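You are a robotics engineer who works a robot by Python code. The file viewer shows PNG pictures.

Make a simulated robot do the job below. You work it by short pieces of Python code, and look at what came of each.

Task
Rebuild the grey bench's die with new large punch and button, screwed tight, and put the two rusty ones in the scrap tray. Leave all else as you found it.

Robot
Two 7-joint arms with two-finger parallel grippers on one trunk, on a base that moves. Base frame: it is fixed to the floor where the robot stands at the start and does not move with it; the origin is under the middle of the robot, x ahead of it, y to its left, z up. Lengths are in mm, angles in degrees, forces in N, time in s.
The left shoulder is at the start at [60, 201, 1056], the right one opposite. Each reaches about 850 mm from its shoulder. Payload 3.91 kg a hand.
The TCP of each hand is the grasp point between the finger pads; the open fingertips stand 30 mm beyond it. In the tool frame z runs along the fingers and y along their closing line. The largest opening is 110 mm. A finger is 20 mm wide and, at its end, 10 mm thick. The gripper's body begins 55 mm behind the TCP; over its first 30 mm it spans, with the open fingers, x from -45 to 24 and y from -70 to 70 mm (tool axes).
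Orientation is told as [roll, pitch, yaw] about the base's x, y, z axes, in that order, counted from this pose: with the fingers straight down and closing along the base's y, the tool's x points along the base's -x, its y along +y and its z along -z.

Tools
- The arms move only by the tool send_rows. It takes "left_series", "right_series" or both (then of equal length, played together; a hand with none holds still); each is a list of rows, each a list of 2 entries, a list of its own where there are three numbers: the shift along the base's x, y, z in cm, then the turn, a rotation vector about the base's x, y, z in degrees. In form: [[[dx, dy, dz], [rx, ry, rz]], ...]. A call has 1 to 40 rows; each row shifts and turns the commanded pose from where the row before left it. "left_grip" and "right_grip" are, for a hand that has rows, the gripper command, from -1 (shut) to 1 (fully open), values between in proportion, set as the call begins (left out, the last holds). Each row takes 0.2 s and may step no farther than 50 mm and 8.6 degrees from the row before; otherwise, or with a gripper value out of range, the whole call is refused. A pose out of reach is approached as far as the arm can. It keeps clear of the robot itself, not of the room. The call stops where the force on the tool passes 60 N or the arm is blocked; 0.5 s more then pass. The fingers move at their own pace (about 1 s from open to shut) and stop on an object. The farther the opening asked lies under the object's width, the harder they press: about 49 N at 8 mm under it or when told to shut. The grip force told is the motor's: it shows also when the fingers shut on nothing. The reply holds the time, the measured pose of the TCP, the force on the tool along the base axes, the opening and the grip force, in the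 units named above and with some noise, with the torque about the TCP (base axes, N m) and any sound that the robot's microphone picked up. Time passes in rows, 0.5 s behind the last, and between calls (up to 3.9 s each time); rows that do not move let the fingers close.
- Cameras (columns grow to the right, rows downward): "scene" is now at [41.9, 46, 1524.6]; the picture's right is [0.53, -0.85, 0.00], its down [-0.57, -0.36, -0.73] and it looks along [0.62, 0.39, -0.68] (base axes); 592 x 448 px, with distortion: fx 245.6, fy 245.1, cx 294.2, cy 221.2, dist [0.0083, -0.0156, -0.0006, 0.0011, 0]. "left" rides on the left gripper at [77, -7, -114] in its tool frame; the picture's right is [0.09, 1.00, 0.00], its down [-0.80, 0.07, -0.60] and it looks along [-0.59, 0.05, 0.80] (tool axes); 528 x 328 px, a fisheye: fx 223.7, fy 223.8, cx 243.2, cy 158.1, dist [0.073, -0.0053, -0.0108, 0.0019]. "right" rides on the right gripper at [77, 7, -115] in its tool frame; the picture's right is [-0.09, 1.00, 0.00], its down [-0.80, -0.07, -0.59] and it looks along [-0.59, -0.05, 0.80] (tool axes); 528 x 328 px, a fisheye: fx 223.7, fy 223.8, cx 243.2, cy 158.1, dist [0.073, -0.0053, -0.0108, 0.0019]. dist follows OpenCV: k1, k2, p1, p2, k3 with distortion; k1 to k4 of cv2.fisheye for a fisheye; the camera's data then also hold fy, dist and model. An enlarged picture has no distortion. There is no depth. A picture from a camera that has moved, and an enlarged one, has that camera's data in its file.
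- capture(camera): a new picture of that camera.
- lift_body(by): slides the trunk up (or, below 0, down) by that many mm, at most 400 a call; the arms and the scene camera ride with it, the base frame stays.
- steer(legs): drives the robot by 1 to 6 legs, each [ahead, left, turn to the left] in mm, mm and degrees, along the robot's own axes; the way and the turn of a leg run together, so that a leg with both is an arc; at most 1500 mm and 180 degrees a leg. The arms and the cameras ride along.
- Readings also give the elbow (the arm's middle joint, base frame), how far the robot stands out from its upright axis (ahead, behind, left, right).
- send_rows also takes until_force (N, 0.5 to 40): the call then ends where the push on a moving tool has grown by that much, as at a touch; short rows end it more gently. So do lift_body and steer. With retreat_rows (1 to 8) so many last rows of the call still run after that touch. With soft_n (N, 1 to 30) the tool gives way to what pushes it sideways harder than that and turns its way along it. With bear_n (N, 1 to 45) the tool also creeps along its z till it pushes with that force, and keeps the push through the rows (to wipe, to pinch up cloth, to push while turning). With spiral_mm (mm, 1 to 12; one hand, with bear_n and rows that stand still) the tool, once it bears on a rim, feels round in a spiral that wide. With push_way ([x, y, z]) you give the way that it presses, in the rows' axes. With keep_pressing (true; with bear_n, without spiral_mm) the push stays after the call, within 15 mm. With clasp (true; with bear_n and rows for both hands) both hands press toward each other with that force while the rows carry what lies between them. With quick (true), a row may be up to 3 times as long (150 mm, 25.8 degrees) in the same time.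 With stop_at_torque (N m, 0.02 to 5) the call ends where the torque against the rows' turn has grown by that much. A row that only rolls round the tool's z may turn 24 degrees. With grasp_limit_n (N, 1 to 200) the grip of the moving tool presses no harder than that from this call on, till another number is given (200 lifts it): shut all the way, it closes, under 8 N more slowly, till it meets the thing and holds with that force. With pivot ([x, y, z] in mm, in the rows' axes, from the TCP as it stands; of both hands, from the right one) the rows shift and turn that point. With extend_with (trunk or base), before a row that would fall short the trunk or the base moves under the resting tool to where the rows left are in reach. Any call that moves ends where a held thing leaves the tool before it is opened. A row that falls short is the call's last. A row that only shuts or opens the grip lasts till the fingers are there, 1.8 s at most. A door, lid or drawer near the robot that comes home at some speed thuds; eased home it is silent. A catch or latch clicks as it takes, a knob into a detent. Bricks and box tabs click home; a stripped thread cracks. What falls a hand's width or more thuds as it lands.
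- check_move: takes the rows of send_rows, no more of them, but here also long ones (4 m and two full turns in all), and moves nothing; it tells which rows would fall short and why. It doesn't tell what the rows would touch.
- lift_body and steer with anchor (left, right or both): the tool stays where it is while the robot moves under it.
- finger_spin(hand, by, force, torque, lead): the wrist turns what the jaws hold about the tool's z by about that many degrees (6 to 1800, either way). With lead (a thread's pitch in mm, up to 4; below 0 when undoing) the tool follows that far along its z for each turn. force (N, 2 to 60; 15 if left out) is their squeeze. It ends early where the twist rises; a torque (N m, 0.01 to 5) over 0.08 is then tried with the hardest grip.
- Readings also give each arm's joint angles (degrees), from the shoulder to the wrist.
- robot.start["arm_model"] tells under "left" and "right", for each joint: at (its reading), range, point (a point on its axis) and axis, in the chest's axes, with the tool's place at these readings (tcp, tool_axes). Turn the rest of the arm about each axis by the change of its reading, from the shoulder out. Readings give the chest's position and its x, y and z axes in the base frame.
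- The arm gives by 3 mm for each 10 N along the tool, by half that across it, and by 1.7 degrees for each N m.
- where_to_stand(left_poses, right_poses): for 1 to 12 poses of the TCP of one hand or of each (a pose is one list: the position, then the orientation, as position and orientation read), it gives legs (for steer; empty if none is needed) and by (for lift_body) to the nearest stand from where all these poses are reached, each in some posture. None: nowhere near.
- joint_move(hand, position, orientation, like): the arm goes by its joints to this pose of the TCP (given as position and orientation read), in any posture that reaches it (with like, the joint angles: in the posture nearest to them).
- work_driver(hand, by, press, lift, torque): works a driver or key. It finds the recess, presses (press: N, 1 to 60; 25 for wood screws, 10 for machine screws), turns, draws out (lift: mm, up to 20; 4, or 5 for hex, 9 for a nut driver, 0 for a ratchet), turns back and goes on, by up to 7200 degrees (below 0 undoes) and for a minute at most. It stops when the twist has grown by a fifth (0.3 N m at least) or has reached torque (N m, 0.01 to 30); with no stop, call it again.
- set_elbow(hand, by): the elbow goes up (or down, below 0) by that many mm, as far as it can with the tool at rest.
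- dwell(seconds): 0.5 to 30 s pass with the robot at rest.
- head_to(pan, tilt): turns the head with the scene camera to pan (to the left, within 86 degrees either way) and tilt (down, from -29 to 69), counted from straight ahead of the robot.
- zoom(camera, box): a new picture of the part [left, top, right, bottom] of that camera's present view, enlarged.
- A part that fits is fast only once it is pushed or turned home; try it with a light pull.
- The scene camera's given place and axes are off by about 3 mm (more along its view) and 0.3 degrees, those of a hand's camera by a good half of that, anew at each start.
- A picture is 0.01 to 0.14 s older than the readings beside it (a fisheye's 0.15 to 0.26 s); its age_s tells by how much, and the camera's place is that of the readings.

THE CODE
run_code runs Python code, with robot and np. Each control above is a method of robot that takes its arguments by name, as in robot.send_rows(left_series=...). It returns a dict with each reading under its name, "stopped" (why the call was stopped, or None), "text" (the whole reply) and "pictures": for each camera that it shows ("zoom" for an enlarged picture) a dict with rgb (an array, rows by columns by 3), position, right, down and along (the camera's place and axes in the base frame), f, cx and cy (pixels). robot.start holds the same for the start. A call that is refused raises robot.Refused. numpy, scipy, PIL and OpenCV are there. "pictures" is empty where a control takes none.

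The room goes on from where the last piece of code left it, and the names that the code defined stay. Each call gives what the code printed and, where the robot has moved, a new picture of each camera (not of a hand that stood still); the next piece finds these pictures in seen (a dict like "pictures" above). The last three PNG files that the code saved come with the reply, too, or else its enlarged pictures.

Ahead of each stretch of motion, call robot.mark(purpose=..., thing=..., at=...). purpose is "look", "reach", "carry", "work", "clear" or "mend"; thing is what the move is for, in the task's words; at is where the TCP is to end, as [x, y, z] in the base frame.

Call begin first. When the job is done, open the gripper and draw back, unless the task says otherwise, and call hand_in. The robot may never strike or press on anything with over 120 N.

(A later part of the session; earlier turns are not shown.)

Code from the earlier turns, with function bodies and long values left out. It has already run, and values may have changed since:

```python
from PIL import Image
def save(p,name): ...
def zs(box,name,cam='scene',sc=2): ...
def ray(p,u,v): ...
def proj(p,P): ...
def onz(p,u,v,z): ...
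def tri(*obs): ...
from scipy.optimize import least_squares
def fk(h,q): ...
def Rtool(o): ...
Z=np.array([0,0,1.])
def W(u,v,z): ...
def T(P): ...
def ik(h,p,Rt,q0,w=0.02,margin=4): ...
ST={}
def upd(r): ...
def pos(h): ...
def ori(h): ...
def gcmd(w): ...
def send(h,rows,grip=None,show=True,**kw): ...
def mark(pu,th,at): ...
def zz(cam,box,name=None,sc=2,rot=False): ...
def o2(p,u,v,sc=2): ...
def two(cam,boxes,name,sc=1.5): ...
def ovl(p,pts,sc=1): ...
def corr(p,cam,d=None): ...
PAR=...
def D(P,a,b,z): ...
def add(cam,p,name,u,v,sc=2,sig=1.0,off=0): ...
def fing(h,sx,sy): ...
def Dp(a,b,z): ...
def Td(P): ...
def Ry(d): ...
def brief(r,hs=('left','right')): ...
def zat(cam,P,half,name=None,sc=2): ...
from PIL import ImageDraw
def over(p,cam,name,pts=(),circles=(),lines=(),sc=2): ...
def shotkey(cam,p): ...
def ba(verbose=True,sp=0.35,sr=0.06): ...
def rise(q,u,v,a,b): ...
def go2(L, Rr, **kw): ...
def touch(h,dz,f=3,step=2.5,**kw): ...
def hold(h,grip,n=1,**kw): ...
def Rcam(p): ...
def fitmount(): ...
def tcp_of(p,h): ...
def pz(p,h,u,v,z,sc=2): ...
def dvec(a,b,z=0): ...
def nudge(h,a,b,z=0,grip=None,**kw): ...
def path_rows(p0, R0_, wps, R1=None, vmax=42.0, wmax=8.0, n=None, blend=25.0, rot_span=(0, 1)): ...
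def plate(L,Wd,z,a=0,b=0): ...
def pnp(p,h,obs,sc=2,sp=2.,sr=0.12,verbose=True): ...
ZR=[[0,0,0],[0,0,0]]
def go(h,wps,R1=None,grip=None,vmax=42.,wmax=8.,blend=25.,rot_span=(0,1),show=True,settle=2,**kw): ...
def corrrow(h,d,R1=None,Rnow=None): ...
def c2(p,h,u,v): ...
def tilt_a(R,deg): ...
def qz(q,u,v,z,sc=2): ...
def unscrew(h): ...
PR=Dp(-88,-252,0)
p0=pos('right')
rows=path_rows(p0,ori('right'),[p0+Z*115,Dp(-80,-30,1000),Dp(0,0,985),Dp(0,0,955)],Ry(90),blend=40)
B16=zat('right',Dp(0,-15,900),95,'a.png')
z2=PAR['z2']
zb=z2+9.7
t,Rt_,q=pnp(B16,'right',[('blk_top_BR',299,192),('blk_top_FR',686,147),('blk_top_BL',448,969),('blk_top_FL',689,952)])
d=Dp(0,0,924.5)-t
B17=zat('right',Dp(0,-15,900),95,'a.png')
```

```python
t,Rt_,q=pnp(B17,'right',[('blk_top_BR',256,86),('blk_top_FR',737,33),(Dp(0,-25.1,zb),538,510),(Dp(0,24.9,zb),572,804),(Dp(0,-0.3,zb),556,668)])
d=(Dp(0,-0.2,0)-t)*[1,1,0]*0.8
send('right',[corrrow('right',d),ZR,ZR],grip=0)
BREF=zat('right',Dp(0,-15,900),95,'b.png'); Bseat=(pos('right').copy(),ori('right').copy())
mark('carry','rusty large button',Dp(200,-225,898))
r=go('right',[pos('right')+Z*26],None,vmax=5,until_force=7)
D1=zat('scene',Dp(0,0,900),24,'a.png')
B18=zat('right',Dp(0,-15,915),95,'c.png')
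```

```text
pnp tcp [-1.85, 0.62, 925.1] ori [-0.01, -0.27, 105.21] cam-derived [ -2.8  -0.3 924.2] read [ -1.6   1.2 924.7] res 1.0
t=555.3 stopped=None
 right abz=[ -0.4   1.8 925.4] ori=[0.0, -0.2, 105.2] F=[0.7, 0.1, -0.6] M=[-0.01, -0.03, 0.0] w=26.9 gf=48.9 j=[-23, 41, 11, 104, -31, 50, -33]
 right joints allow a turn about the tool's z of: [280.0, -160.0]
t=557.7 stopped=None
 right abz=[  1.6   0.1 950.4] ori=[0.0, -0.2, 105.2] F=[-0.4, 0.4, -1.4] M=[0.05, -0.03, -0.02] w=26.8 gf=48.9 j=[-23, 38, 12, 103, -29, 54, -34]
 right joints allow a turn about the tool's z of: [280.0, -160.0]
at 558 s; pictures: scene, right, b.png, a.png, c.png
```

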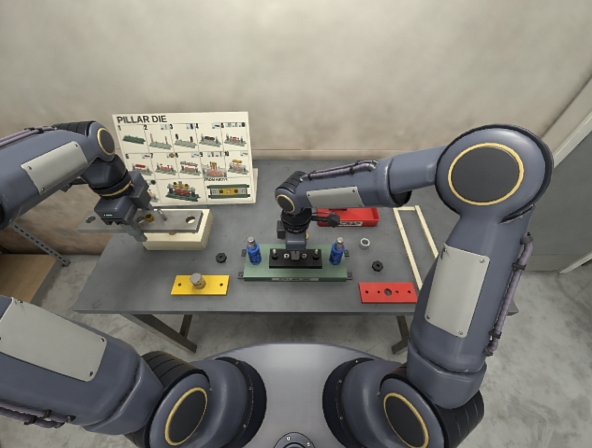

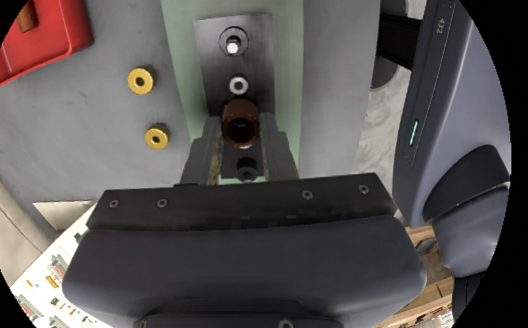

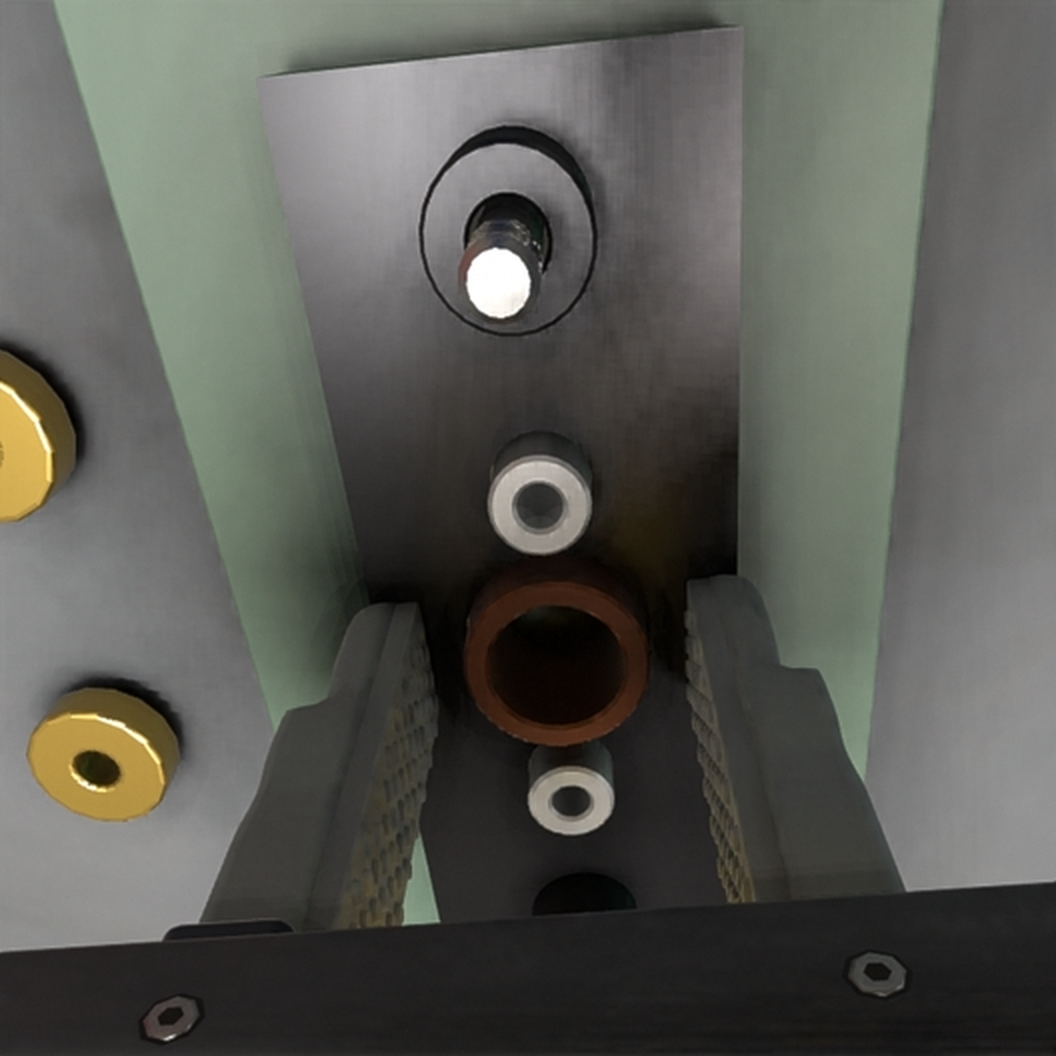

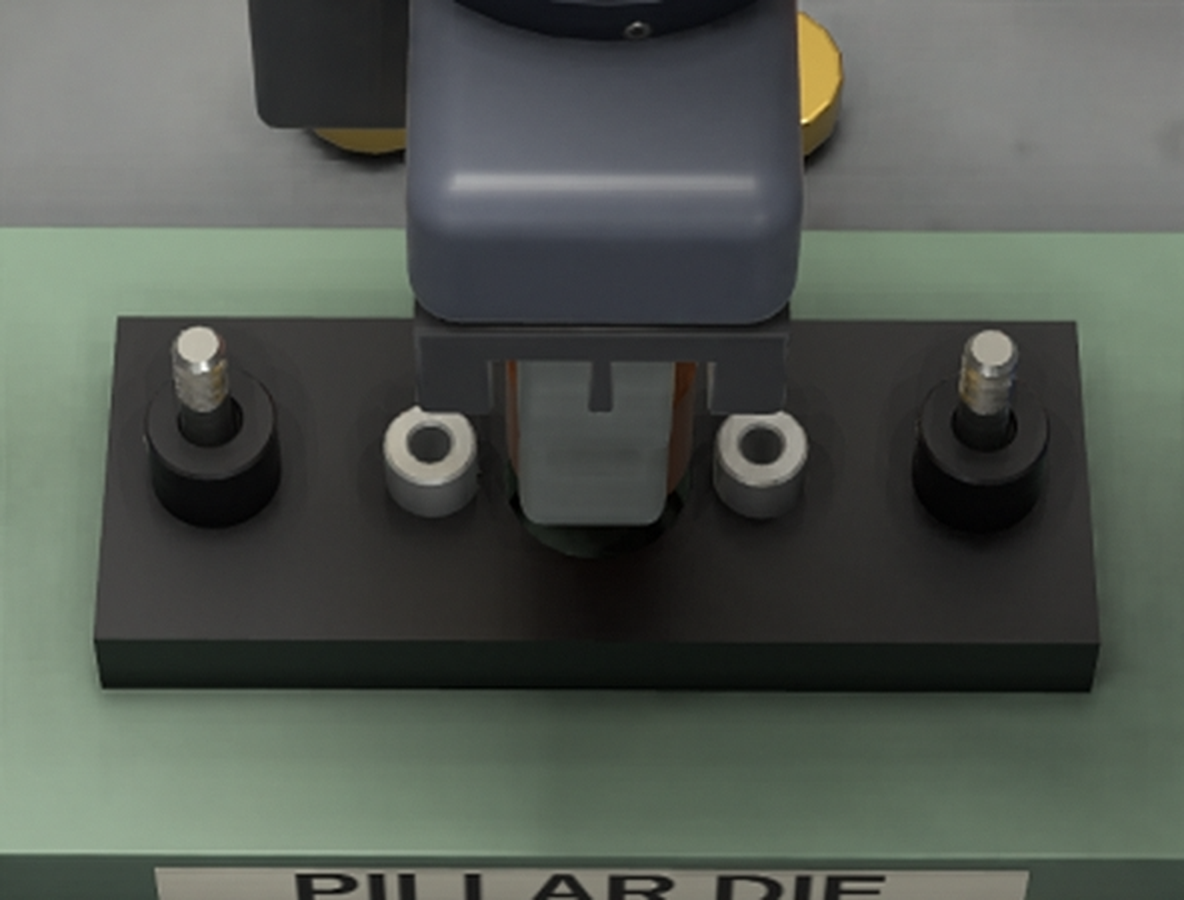

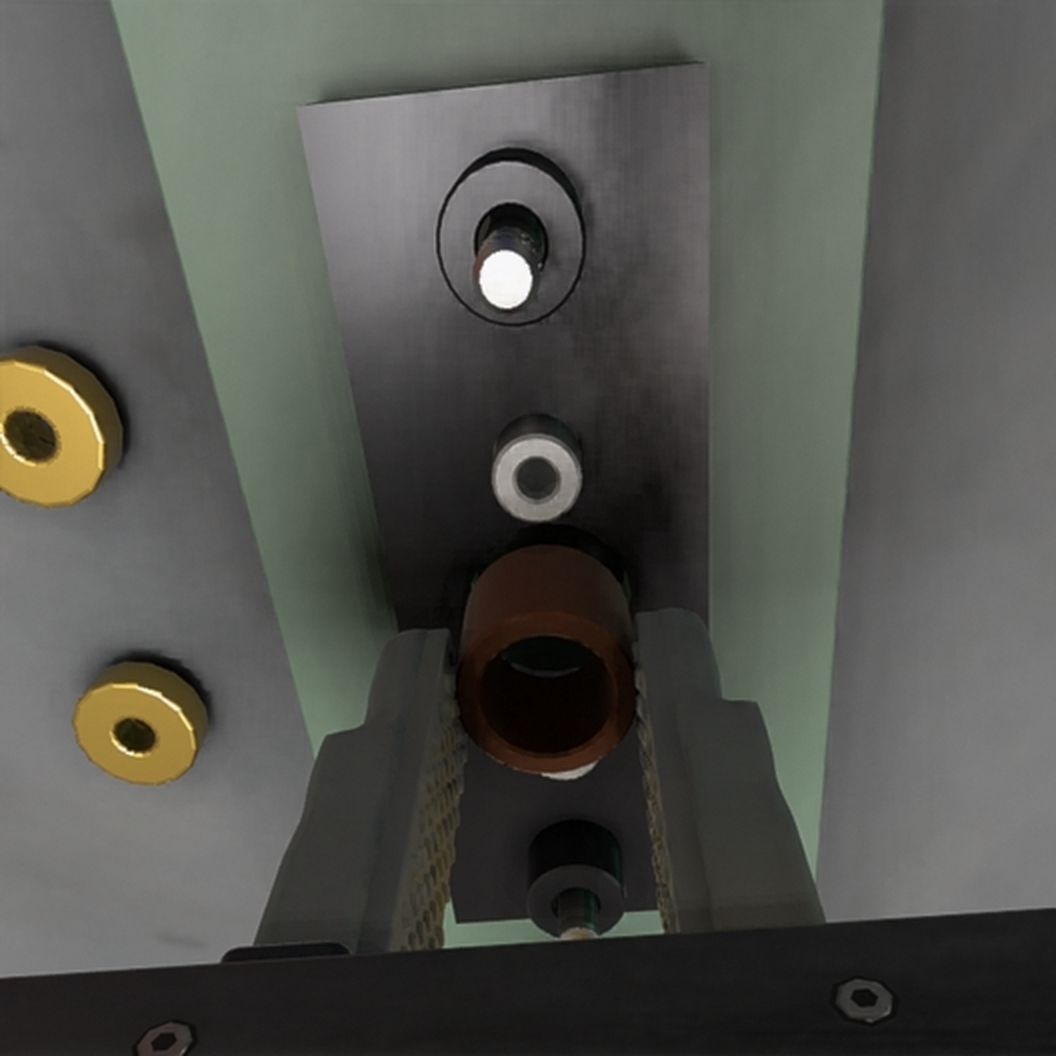

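```python
PT=Dp(205,-228,0)
p0=pos('right')
go('right',[p0+Z*38,Dp(115,-55,995),PT+Z*975,PT+Z*910],Ry(90),blend=30,settle=0)
r=touch('right',-18,f=3,step=2.5)
mark('clear','rusty large button',PT+Z*960)
hold('right',42,show=False)
NB=Dp(65.6,-215.5,0)
mark('reach','new large button',NB+Z*897)
p0=pos('right')
go('right',[p0+Z*52,NB+Z*955,NB+Z*925],Ry(90),blend=25,vmax=34)
B19=zat('right',NB+Z*872,55,'a.png')
As=zat('scene',Dp(150,-190,870),42,'b.png')
```

```text
t=561.3 stopped=None
 right abz=[ 203.3 -225.4  910.1] ori=[0.0, -0.2, 105.2] F=[-0.1, 0.5, 0.1] M=[-0.01, 0.01, 0.02] w=26.8 gf=49.1 j=[5, 51, 8, 66, -29, 65, -76]
 right joints allow a turn about the tool's z of: [290.0, -110.0]
t=563.1 stopped=stopped in row 6 (right hand): the force on the tool changed by as much as was asked; the commanded pose now lies on the row's line, as far along as the tool got
 right abz=[ 205.1 -227.8  900.5] ori=[0.0, -0.2, 105.2] F=[0.6, 0.4, 0.5] M=[-0.01, -0.01, -0.02] w=26.8 gf=49.5 j=[5, 52, 8, 66, -29, 64, -76]
 right joints allow a turn about the tool's z of: [290.0, -110.0] | stopped in row 6 (right hand): the force on the tool changed by as much as was asked; the commanded pose now lies on the row's line, as far along as the tool got
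t=566.5 stopped=None
 right abz=[  66.5 -215.7  923.4] ori=[0.0, -0.1, 105.2] F=[0.5, -0.9, -0.5] M=[0.01, 0.02, 0.04] w=42.0 gf=0.0 j=[4, 31, 7, 102, -31, 51, -67]
 right joints allow a turn about the tool's z of: [310.0, -120.0]
at 567 s; pictures: scene, right, a.png, b.png
```

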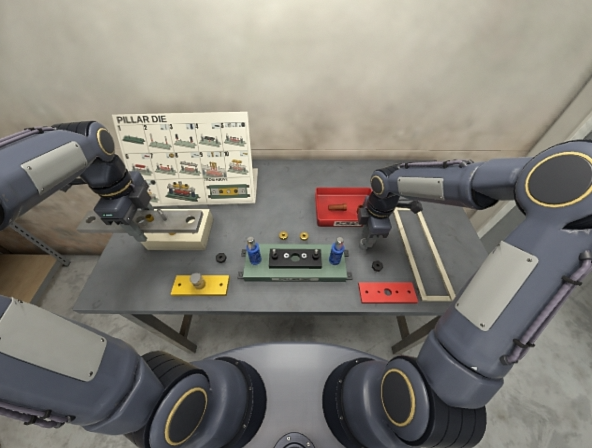

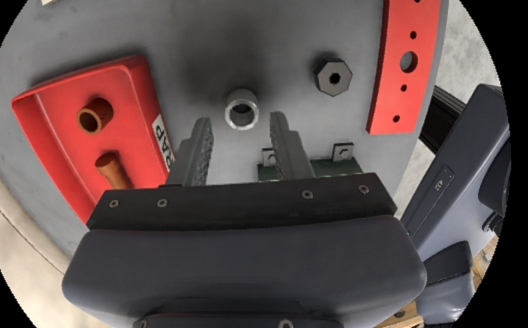

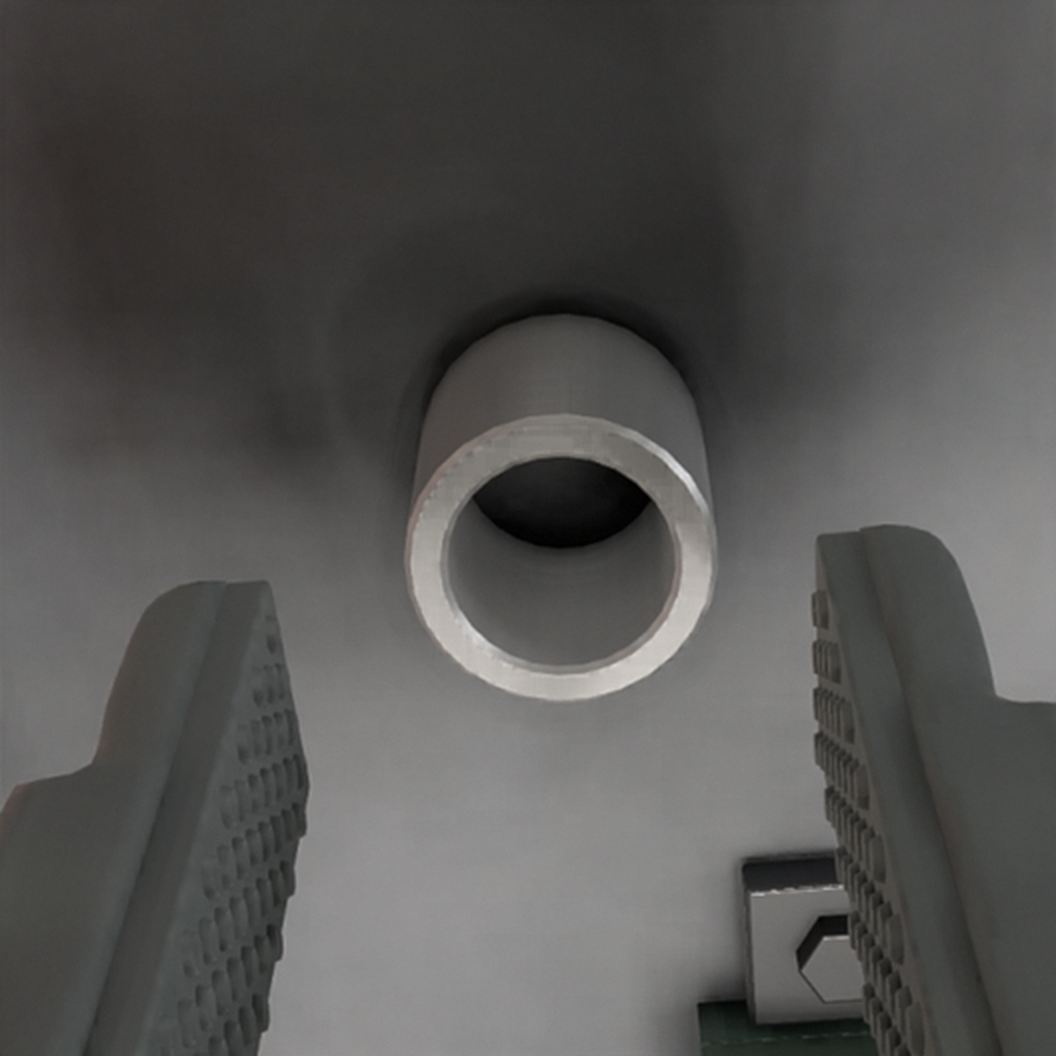

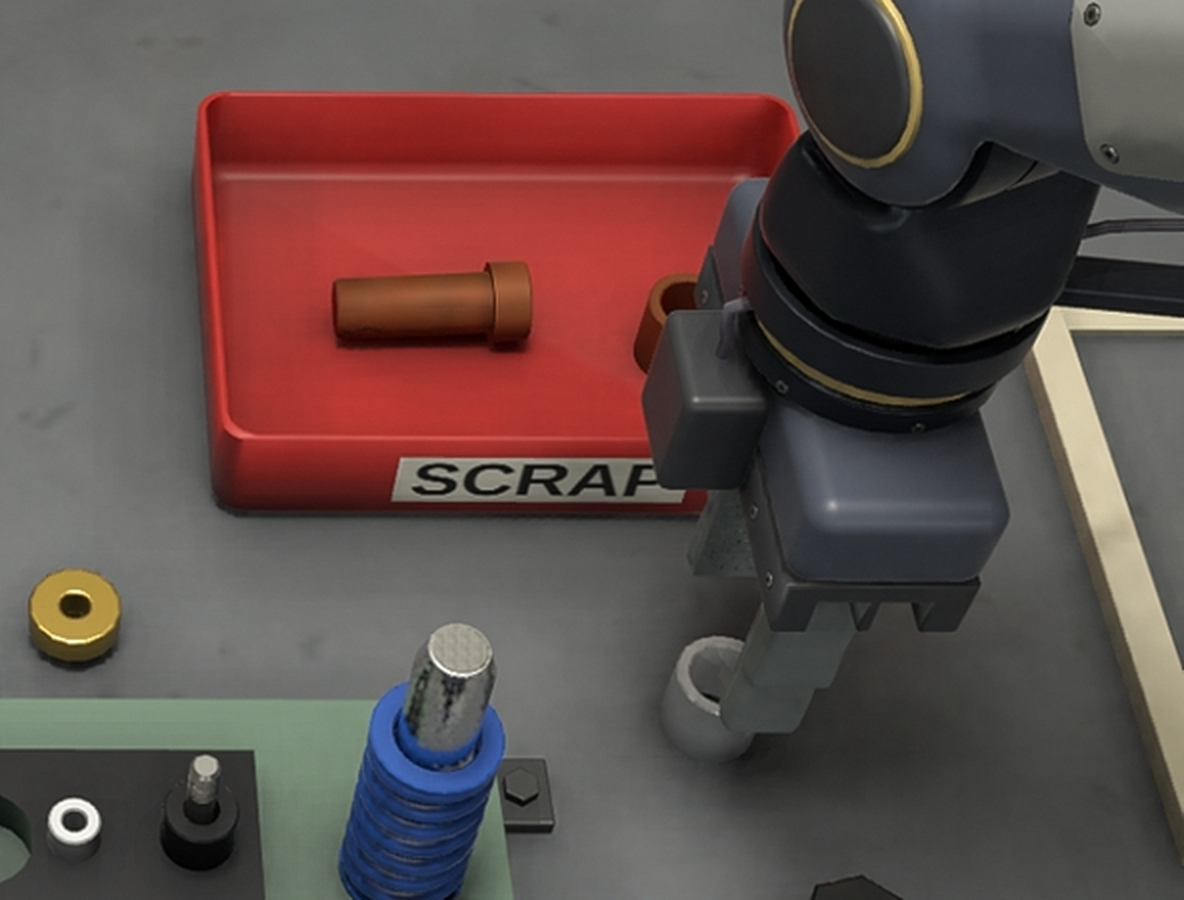

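```python
from scipy.ndimage import map_coordinates, gaussian_filter
def circfit(p,q,c,r,z,free_z=False,rng=1.5,arc=(0,360),pol=0,chan=None,name=None,fixr=False):
    # fit a level circle (centre, radius) to the strongest edges near a guess
    img=p['rgb'].astype(float); img=np.stack([gaussian_filter(img[...,i],0.7) for i in range(3)],-1)
    c=np.array([c[0],c[1],z],float)
    for it in range(3):
        th=np.radians(np.linspace(arc[0],arc[1],60,endpoint=False)); pts=[]
        for a_ in th:
            e=dvec(np.cos(a_),np.sin(a_)); rr=np.linspace(r-rng,r+rng,41)
            uv=proj(q,c+rr[:,None]*e)
            if uv.min()<1 or uv[:,0].max()>img.shape[1]-2 or uv[:,1].max()>img.shape[0]-2: continue
            pr=np.stack([map_coordinates(img[...,i],[uv[:,1],uv[:,0]],order=1) for i in range(3)],1)
            g=np.gradient(pr,axis=0); g=np.linalg.norm(g,axis=1) if pol==0 else pol*g.sum(1)
            k=np.argmax(g[1:-1])+1; pts.append(c+rr[k]*e)
        pts=np.array(pts)
        s=least_squares(lambda x:np.linalg.norm(pts[:,:2]-x[:2],axis=1)-(r if fixr else x[2]),[c[0],c[1],r],loss='cauchy',f_scale=0.12)
        c[:2]=s.x[:2]; r=r if fixr else s.x[2]; rng=max(0.6,rng*.6)
    return c,r,float(np.median(np.abs(s.fun)))
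q=corr(B19,'right'); tc=tcp_of(B19,'right')
c,rr,e=circfit(B19,q,qz(q,561,563,873.8),13.9,873.8); print(Td(c),rr,e,Td(tc))
c2_,rr2,e=circfit(B19,q,c,13.9,848.5,arc=(215,325)); print('foot',Td(c2_),rr2,e)
d=np.array([c[0],c[1],897.3])-tc
go('right',[pos('right')+d*[1,1,.3],pos('right')+d],Ry(90),vmax=12,settle=0)
hold('right',0,n=3)
mark('carry','new large button',Dp(0,0,925))
p0=pos('right')
go('right',[p0+Z*98,Dp(75,-30,995),Dp(0,0,985),Dp(0,0,946)],Ry(90),blend=35,settle=3)
B20=zat('right',Dp(0,-15,905),95,'a.png')
D2=zat('scene',Dp(0,0,900),24,'b.png')
```

```text
[  63.  -215.5  873.8] 13.905099468862904 0.07951306604328501 [  63.5 -216.2  924.1]
foot [  63.  -215.4  848.5] 13.97048263073568 0.02885976500063414
t=567.8 stopped=None
 right abz=[  67.2 -214.5  897.3] ori=[0.1, 0.6, 104.7] F=[1.0, 0.3, -0.4] M=[-0.01, -0.01, -0.01] w=42.0 gf=0.0 j=[4, 34, 6, 102, -33, 48, -64]
 right joints allow a turn about the tool's z of: [310.0, -120.0]
t=568.9 stopped=None
 right abz=[  67.4 -214.6  897.3] ori=[0.3, 0.1, 104.7] F=[-0.2, 0.0, 0.8] M=[-0.06, 0.03, 0.01] w=26.5 gf=49.5 j=[4, 34, 6, 102, -32, 48, -65]
 right joints allow a turn about the tool's z of: [310.0, -120.0]
t=572.6 stopped=None
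 right abz=[  0.7  -0.5 947.2] ori=[-0.1, 0.2, 105.1] F=[0.2, -0.2, 0.0] M=[-0.02, 0.0, 0.03] w=26.5 gf=49.0 j=[-23, 38, 12, 103, -30, 54, -33]
 right joints allow a turn about the tool's z of: [280.0, -160.0]
at 573 s; pictures: scene, right, a.png, b.png
```

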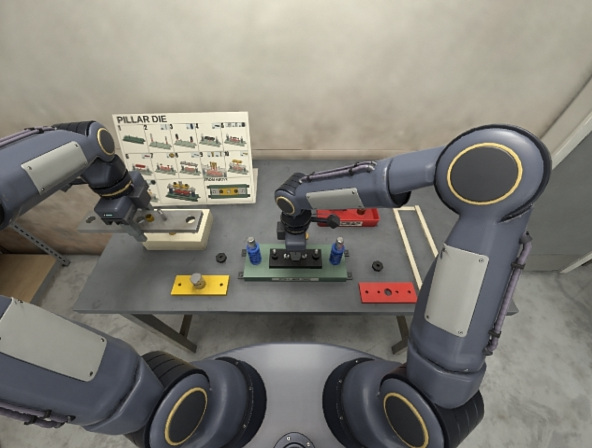

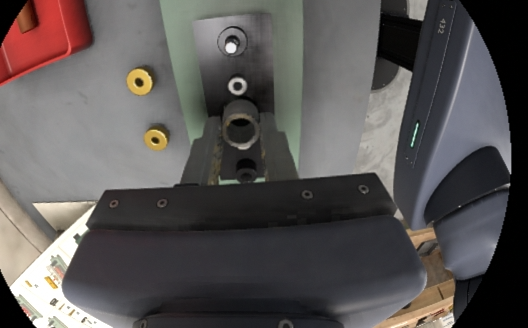

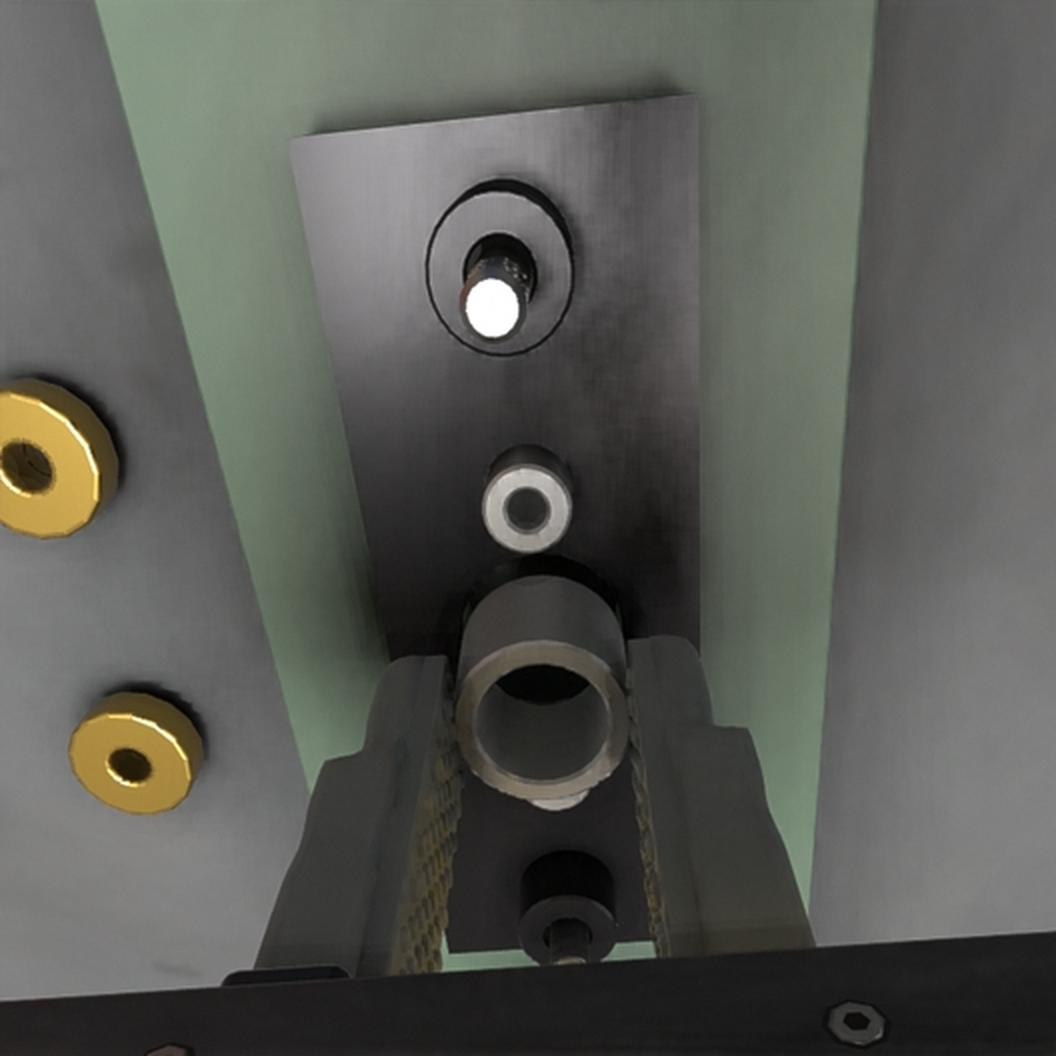

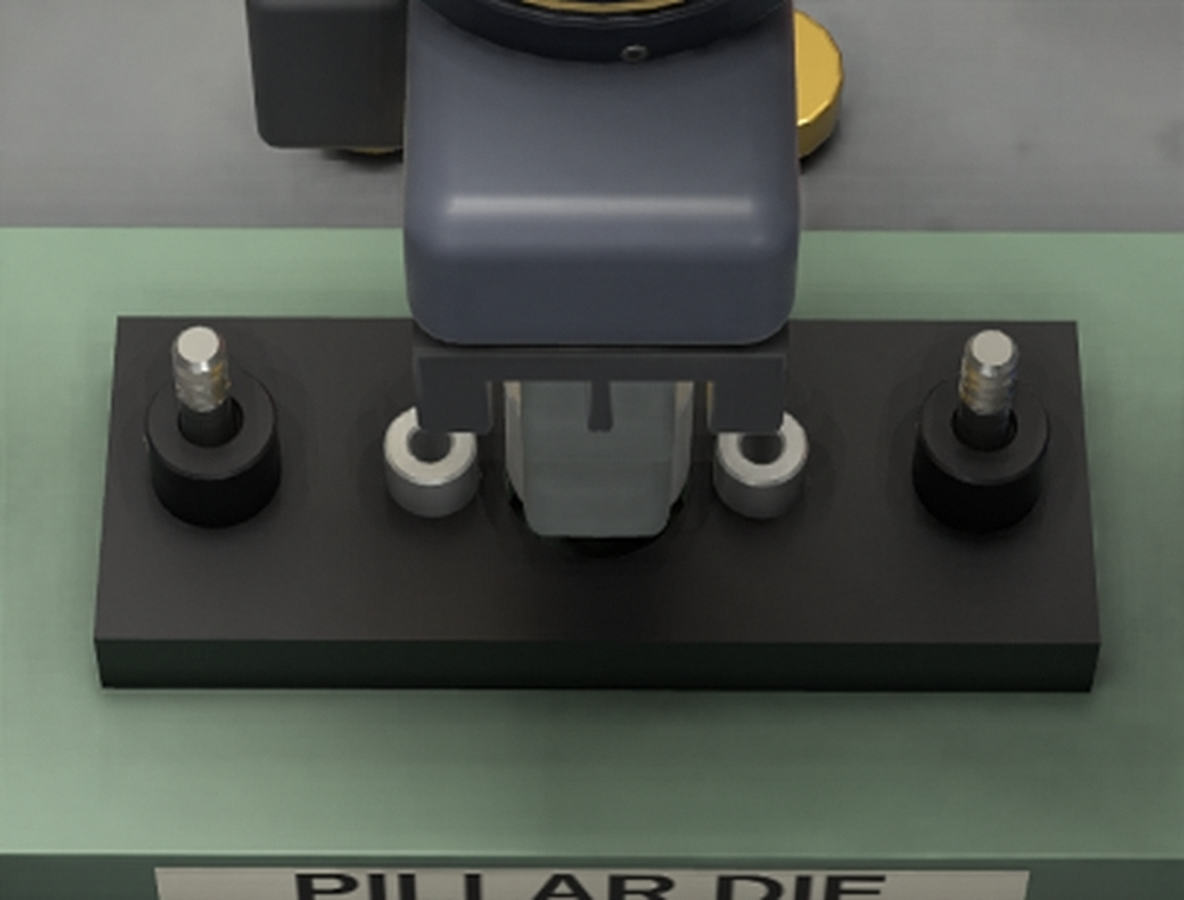

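```python
t,Rt_,q=pnp(B20,'right',[('blk_top_BR',290,138),('blk_top_FR',698,94),('blk_top_BL',449,953),(Dp(0,-25.0,zb),527,509)])
for dz in (22.5,23.5,24.5):
    c,rr,e=circfit(B20,q,qz(q,542,720,t[2]-dz),13.9,t[2]-dz,rng=1.); cf,rf,ef=circfit(B20,q,c,13.9,t[2]-dz-25.3,arc=(225,315),rng=1.,fixr=True)
    print(dz,np.round(Td(c),2).tolist(),round(rr,2),round(e,2),'foot',np.round(Td(cf),2).tolist(),round(ef,2))
Bz=zat('right',Dp(0,-8,905),30)
qq=dict(Bz); qq.update({k:q[k] for k in ('position','right','down','along')})
def overq(p,q,name,pts=(),circles=(),lines=(),sc=2,gamma=1):
    im=Image.fromarray((255*(p['rgb']/255.)**gamma).astype(np.uint8)); im=im.resize((int(im.width*sc),int(im.height*sc)),Image.LANCZOS); d=ImageDraw.Draw(im)
    qq=dict(p); qq.update({k:q[k] for k in ('position','right','down','along')})
    f=lambda P:(proj(qq,P)+.5)*sc-.5
    for P in pts:
        u,v=f(P)[0]; d.line([u-7,v,u+7,v],fill=(255,0,255)); d.line([u,v-7,u,v+7],fill=(255,0,255))
    for c,r_ in circles:
        tt=np.linspace(0,2*np.pi,48,endpoint=False)
        for u,v in f(np.array(c)+r_*np.stack([np.cos(tt),np.sin(tt),0*tt],1)): d.ellipse([u-1,v-1,u+1,v+1],fill=(0,255,255))
    for L in lines: d.line([tuple(x) for x in f(np.array(L))],fill=(0,255,0))
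    im.save(name)
overq(Bz,q,'a.png',circles=[(Dp(0,0,z2),14.3)],gamma=.6)
```

```text
pnp tcp [-0.42, 0.63, 948.01] ori [-0.16, 0.11, 105.2] cam-derived [ -0.4  -1.3 947.3] read [  0.7  -0.5 947.2] res 0.8
22.5 [-0.22, -0.02, 925.51] 13.85 0.11 foot [-0.09, 0.24, 900.21] 0.05
23.5 [-0.16, 0.55, 924.51] 13.95 0.11 foot [-0.02, 0.63, 899.21] 0.04
24.5 [-0.08, 1.11, 923.51] 14.05 0.12 foot [0.03, 1.01, 898.21] 0.03
at 573 s; pictures: a.png
```

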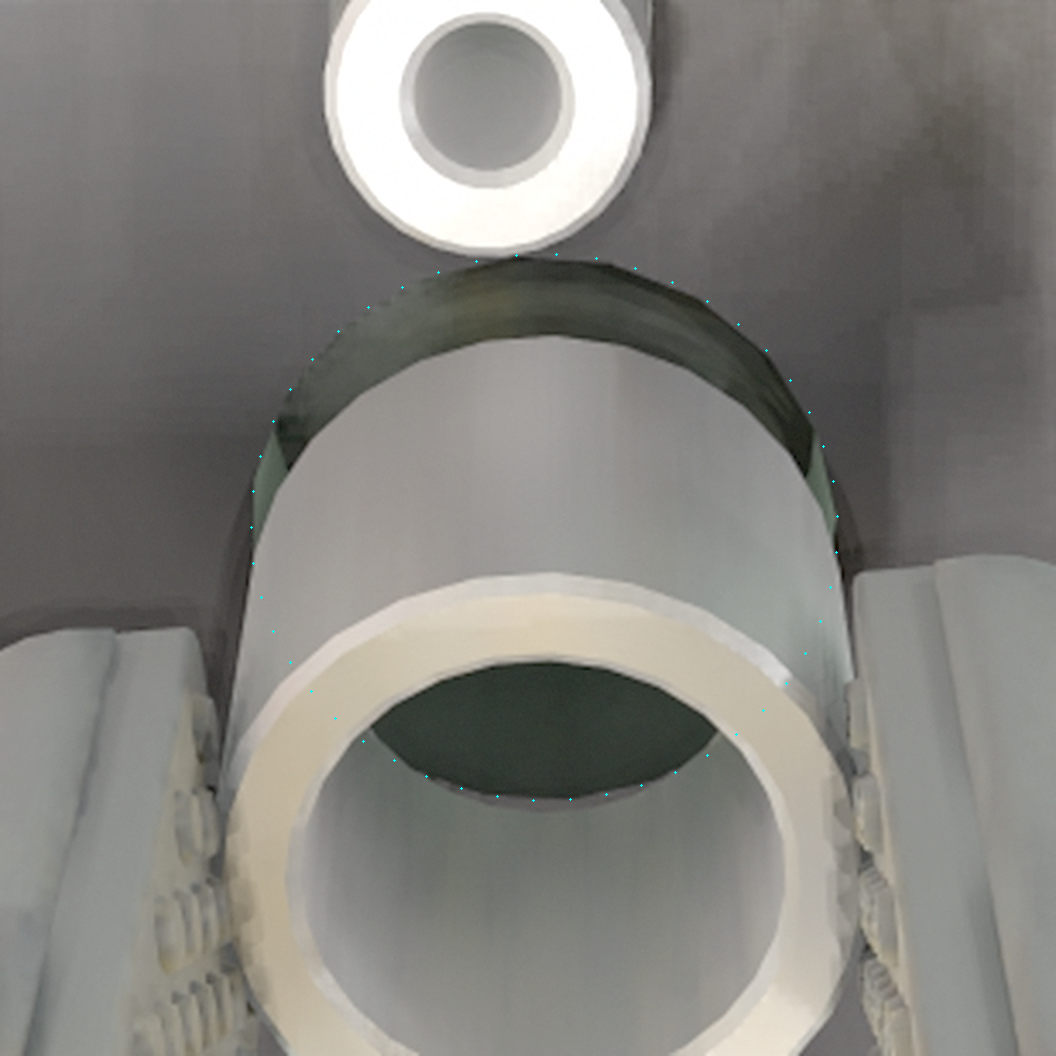

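```python
mark('work','new large button',Dp(0,0,925))
rows=[corrrow('right',dvec(0.05,-0.4,-2))]+[[[0,0,-0.2],[0,0,0]]]*12
r=send('right',rows,until_force=8)
B21=zat('right',Dp(0,-15,900),95,'a.png')
```

```text
t=574.2 stopped=stopped in row 6 (right hand): the force on the tool changed by as much as was asked; the commanded pose now lies on the row's line, as far along as the tool got
 right abz=[ -0.4  -1.2 942. ] ori=[-0.3, 0.2, 105.2] F=[0.2, 0.5, -1.0] M=[-0.02, -0.01, -0.04] w=26.5 gf=49.8 j=[-23, 39, 12, 104, -31, 53, -33]
 right joints allow a turn about the tool's z of: [280.0, -160.0] | stopped in row 6 (right hand): the force on the tool changed by as much as was asked; the commanded pose now lies on the row's line, as far along as the tool got
at 574 s; pictures: scene, right, a.png
```

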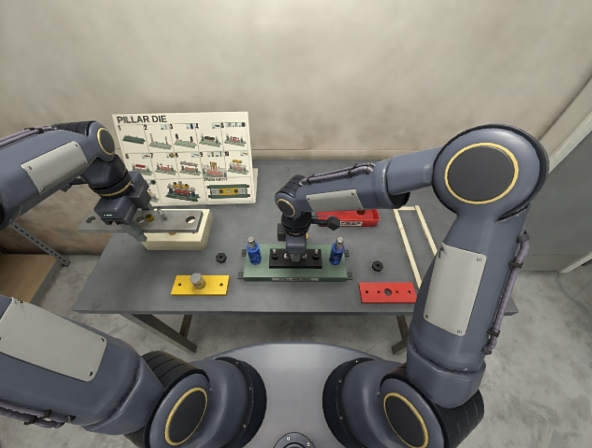

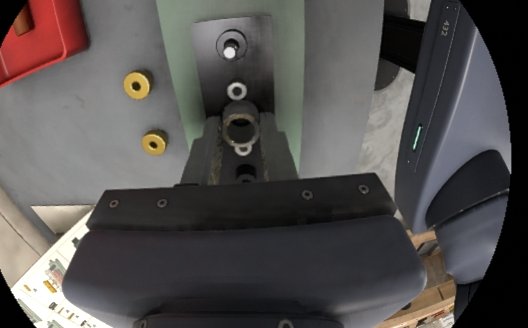

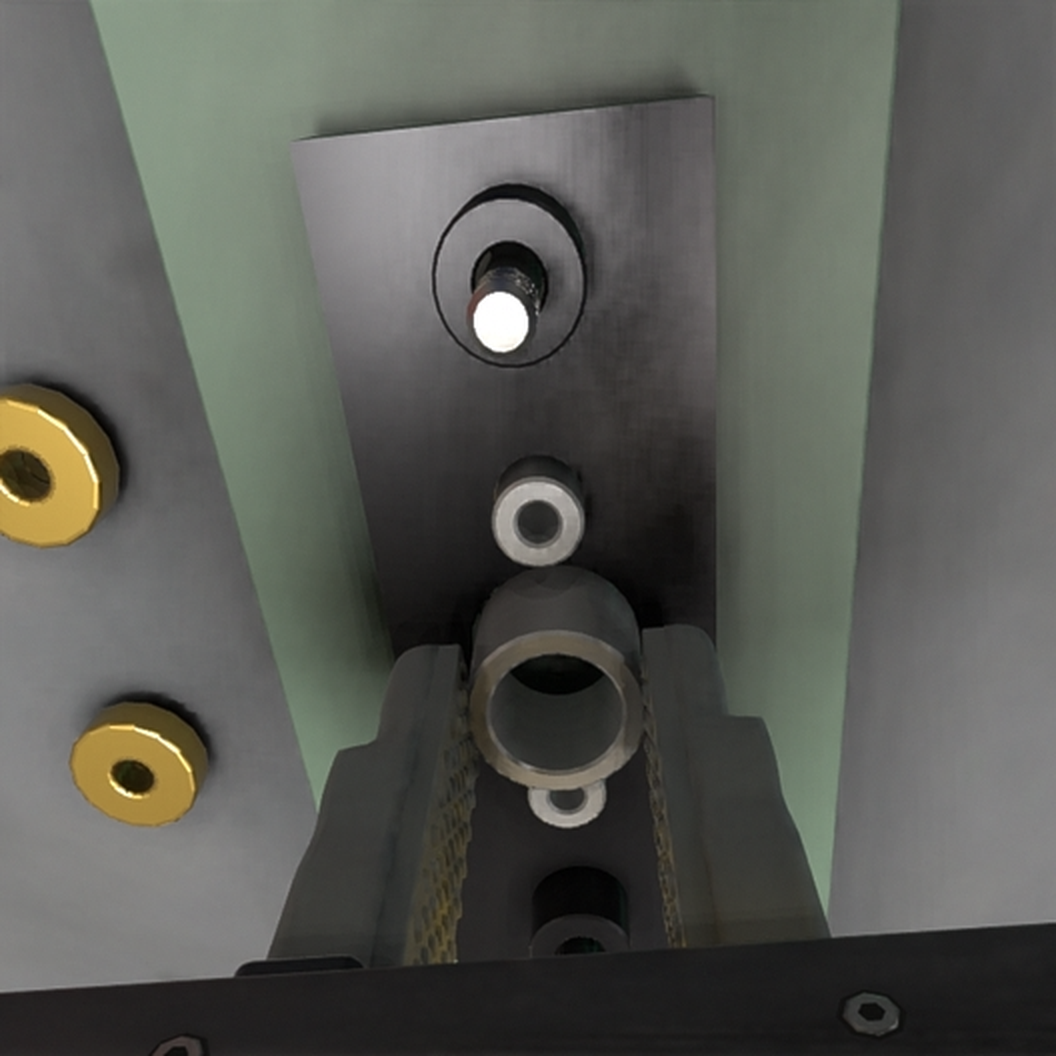

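```python
r=upd(robot.dwell(seconds=0.5)); brief(r,('right',))
B21=zat('right',Dp(0,-15,900),95,'b.png')
Bz=zat('right',Dp(0,-8,905),30)
D2=zat('scene',Dp(0,0,900),24,'c.png')
Image.fromarray((255*(Bz['rgb']/255.)**.6).astype(np.uint8)).resize((1056,1056),Image.LANCZOS).save('a.png')
```

```text
t=574.7 stopped=None
 right abz=[ -2.1  -2.4 941.6] ori=[-0.2, 0.2, 105.1] F=[-0.1, 0.1, -0.8] M=[0.03, -0.01, 0.02] w=26.5 gf=49.4 j=[-23, 38, 12, 104, -31, 53, -33]
at 575 s; pictures: scene, b.png, c.png, a.png
```

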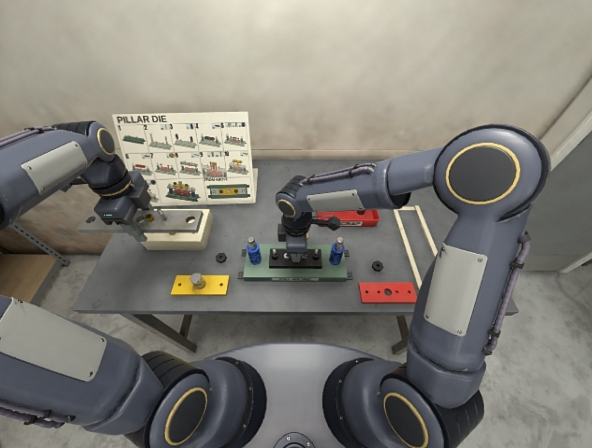

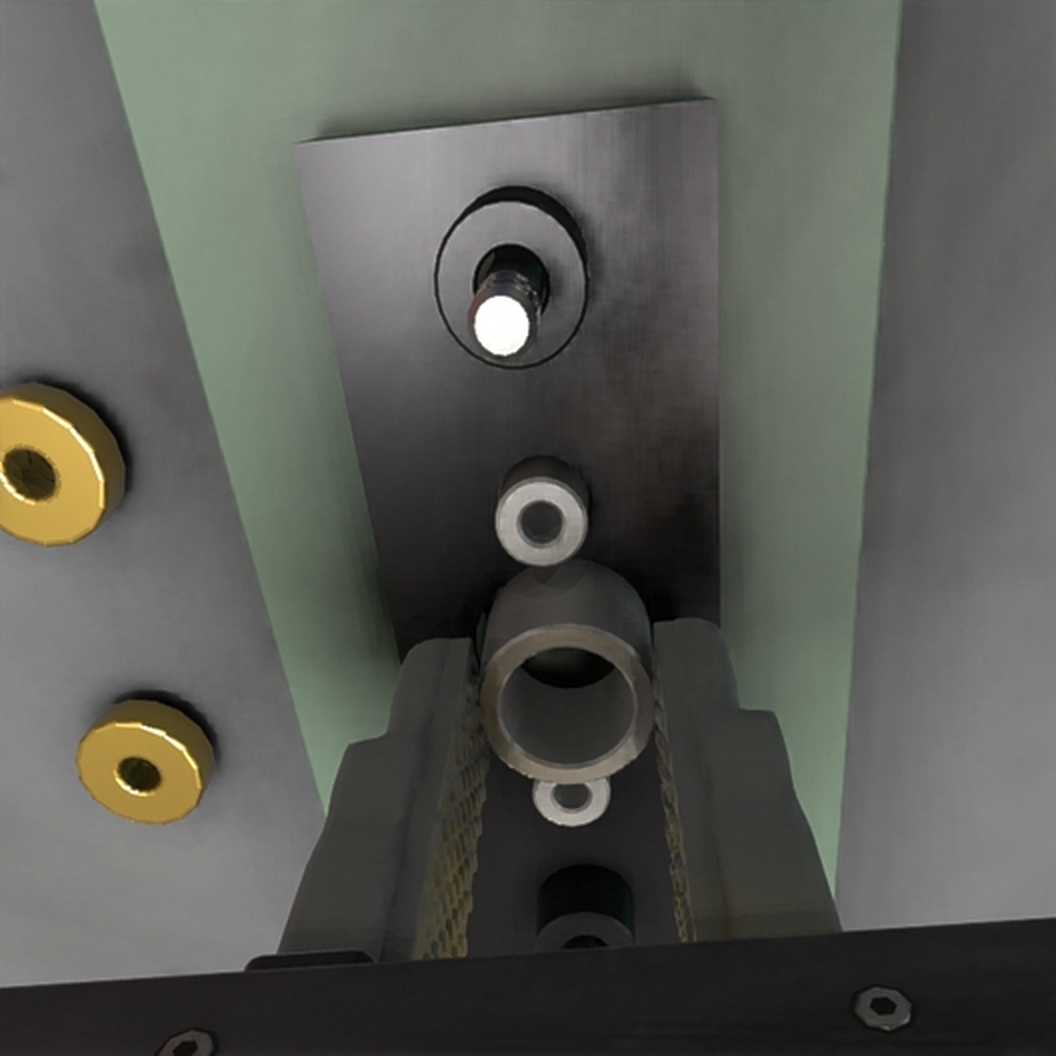

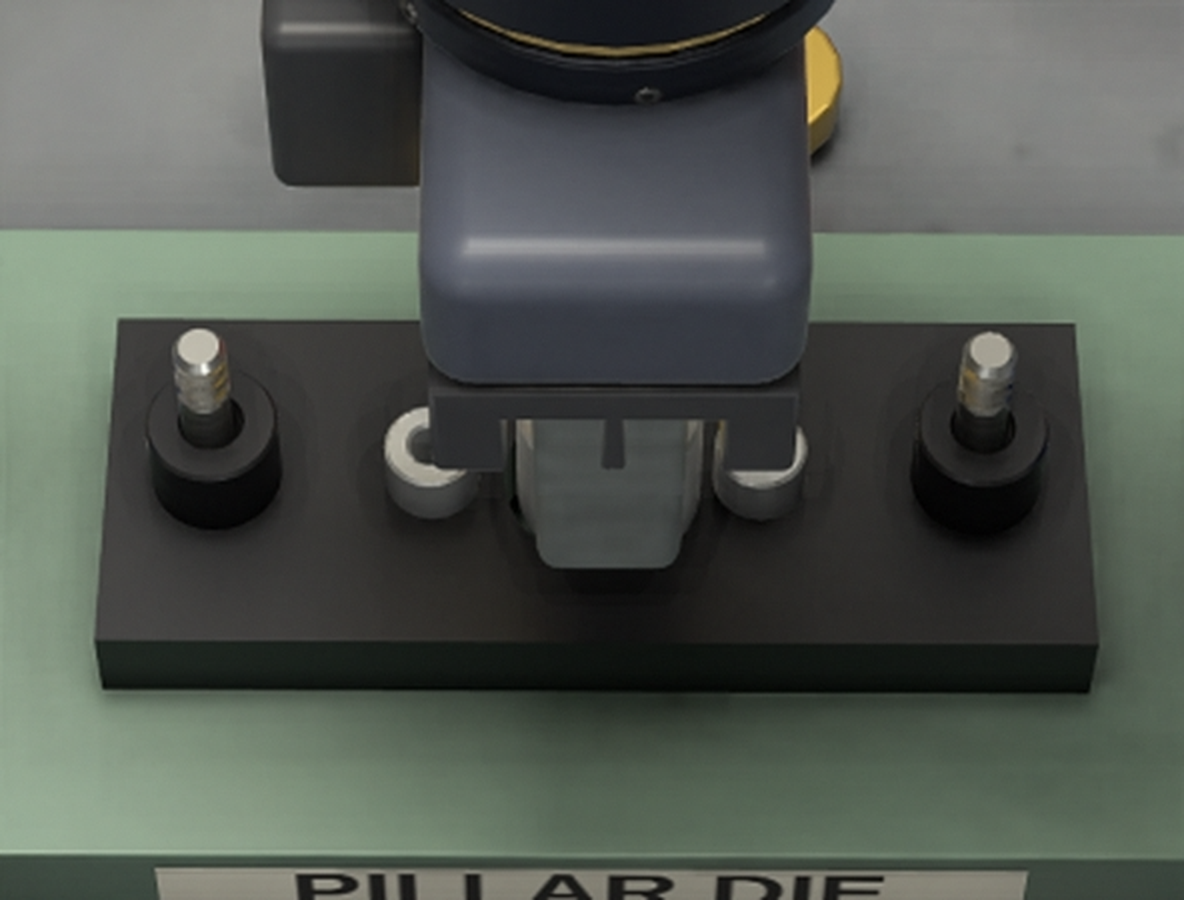

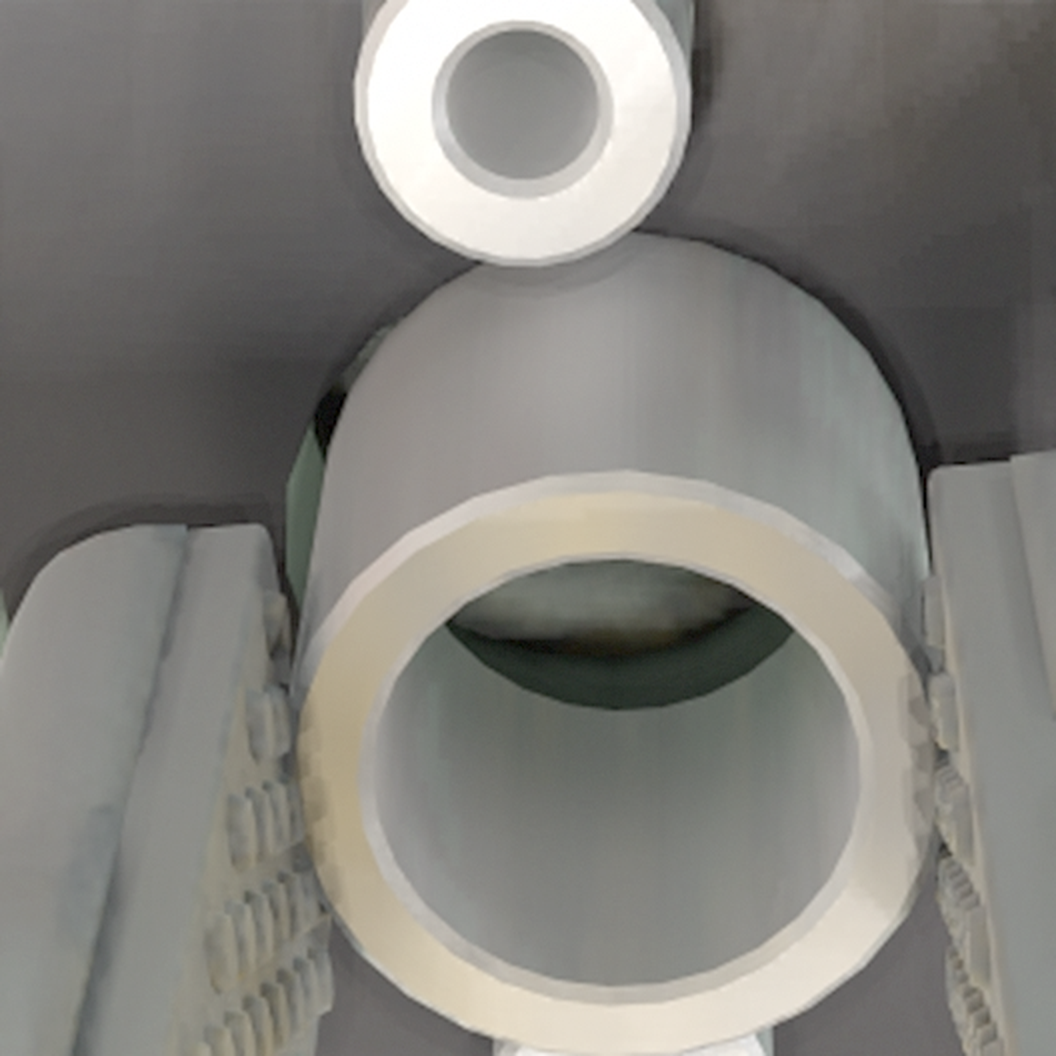

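```python
t,Rt_,q=pnp(B21,'right',[('blk_top_BR',295,143),('blk_top_FR',715,99),(Dp(0,-25.0,zb),542,522),(Dp(0,25.1,zb),571,799)])
c,rr,e=circfit(B21,q,qz(q,567,703,t[2]-23.3),13.9,t[2]-23.3,rng=1.); print(np.round(Td(c),2).tolist(),rr,e)
print(ST['chest position'],ST['robot x, y, heading'])
mark('mend','new large button',Dp(0,0,925))
d=(Dp(0,0,0)-c)*[1,1,0]
r=send('right',[corrrow('right',d+Z*0.3),ZR])
r=send('right',[ZR]*5,bear_n=8,spiral_mm=3); print(r['text'][-600:])
B22=zat('right',Dp(0,-15,900),95,'a.png')
```

```text
pnp tcp [-2.16, -1.72, 940.74] ori [-0.24, 0.23, 105.18] cam-derived [ -3.7  -3.9 942.9] read [ -2.1  -2.4 941.6] res 1.7
[-1.8, -1.9, 917.44] 13.887249730389835 0.09786693969596261
[291.7, -84.6, 1056.9] [291.6, -83.6, 15.2]
t=575.2 stopped=None
 right abz=[  0.6  -0.4 941.4] ori=[-0.1, 0.3, 105.2] F=[-0.4, 0.3, -1.4] M=[0.04, -0.03, -0.01] w=26.5 gf=49.7 j=[-23, 39, 12, 103, -31, 53, -33]
 right joints allow a turn about the tool's z of: [280.0, -160.0]
t=582.9 stopped=stopped in row 5 (right hand): it sank and bears again, or is held from two sides; the commanded pose is now the measured one
 right abz=[ -1.5   1.  926.1] ori=[-1.0, 0.4, 105.0] F=[1.0, 0.1, 0.8] M=[0.07, -0.03, 0.02] w=26.3 gf=49.0 j=[-24, 40, 11, 105, -33, 50, -31]
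 right joints allow a turn about the tool's z of: [280.0, -160.0] | the right tool went since the first touch: [-2.4, 0.4, 0.4] | stopped in row 5 (right hand): it sank and bears again, or is held from two sides; the commanded pose is now the measured one
105.3, -33.0, 50.5, -31.6]
right_elbow: [593.0, -216.8, 1328.3]
right joints allow a turn about the tool's z of: [280.0, -160.0]
the right tool went since the first touch: [-2.4, 0.4, 0.4]
trunk travel left (down, up): [-501.0, 89.0]
robot x, y, heading: [291.5, -83.5, 15.2]
stands out: [453.0, 287.0, 456.0, 293.0]
chest position: [291.6, -84.5, 1056.8]
chest axes: [[0.9655, 0.2604, -0.0024], [-0.2604, 0.9655, -0.0014], [0.0019, 0.002, 1.0]]
head pan, tilt: [-0.1, 52.0]
stopped in row 5 (right hand): it sank and bears again, or is held from two sides; the commanded pose is now the measured one
at 583 s; pictures: scene, right, a.png
```

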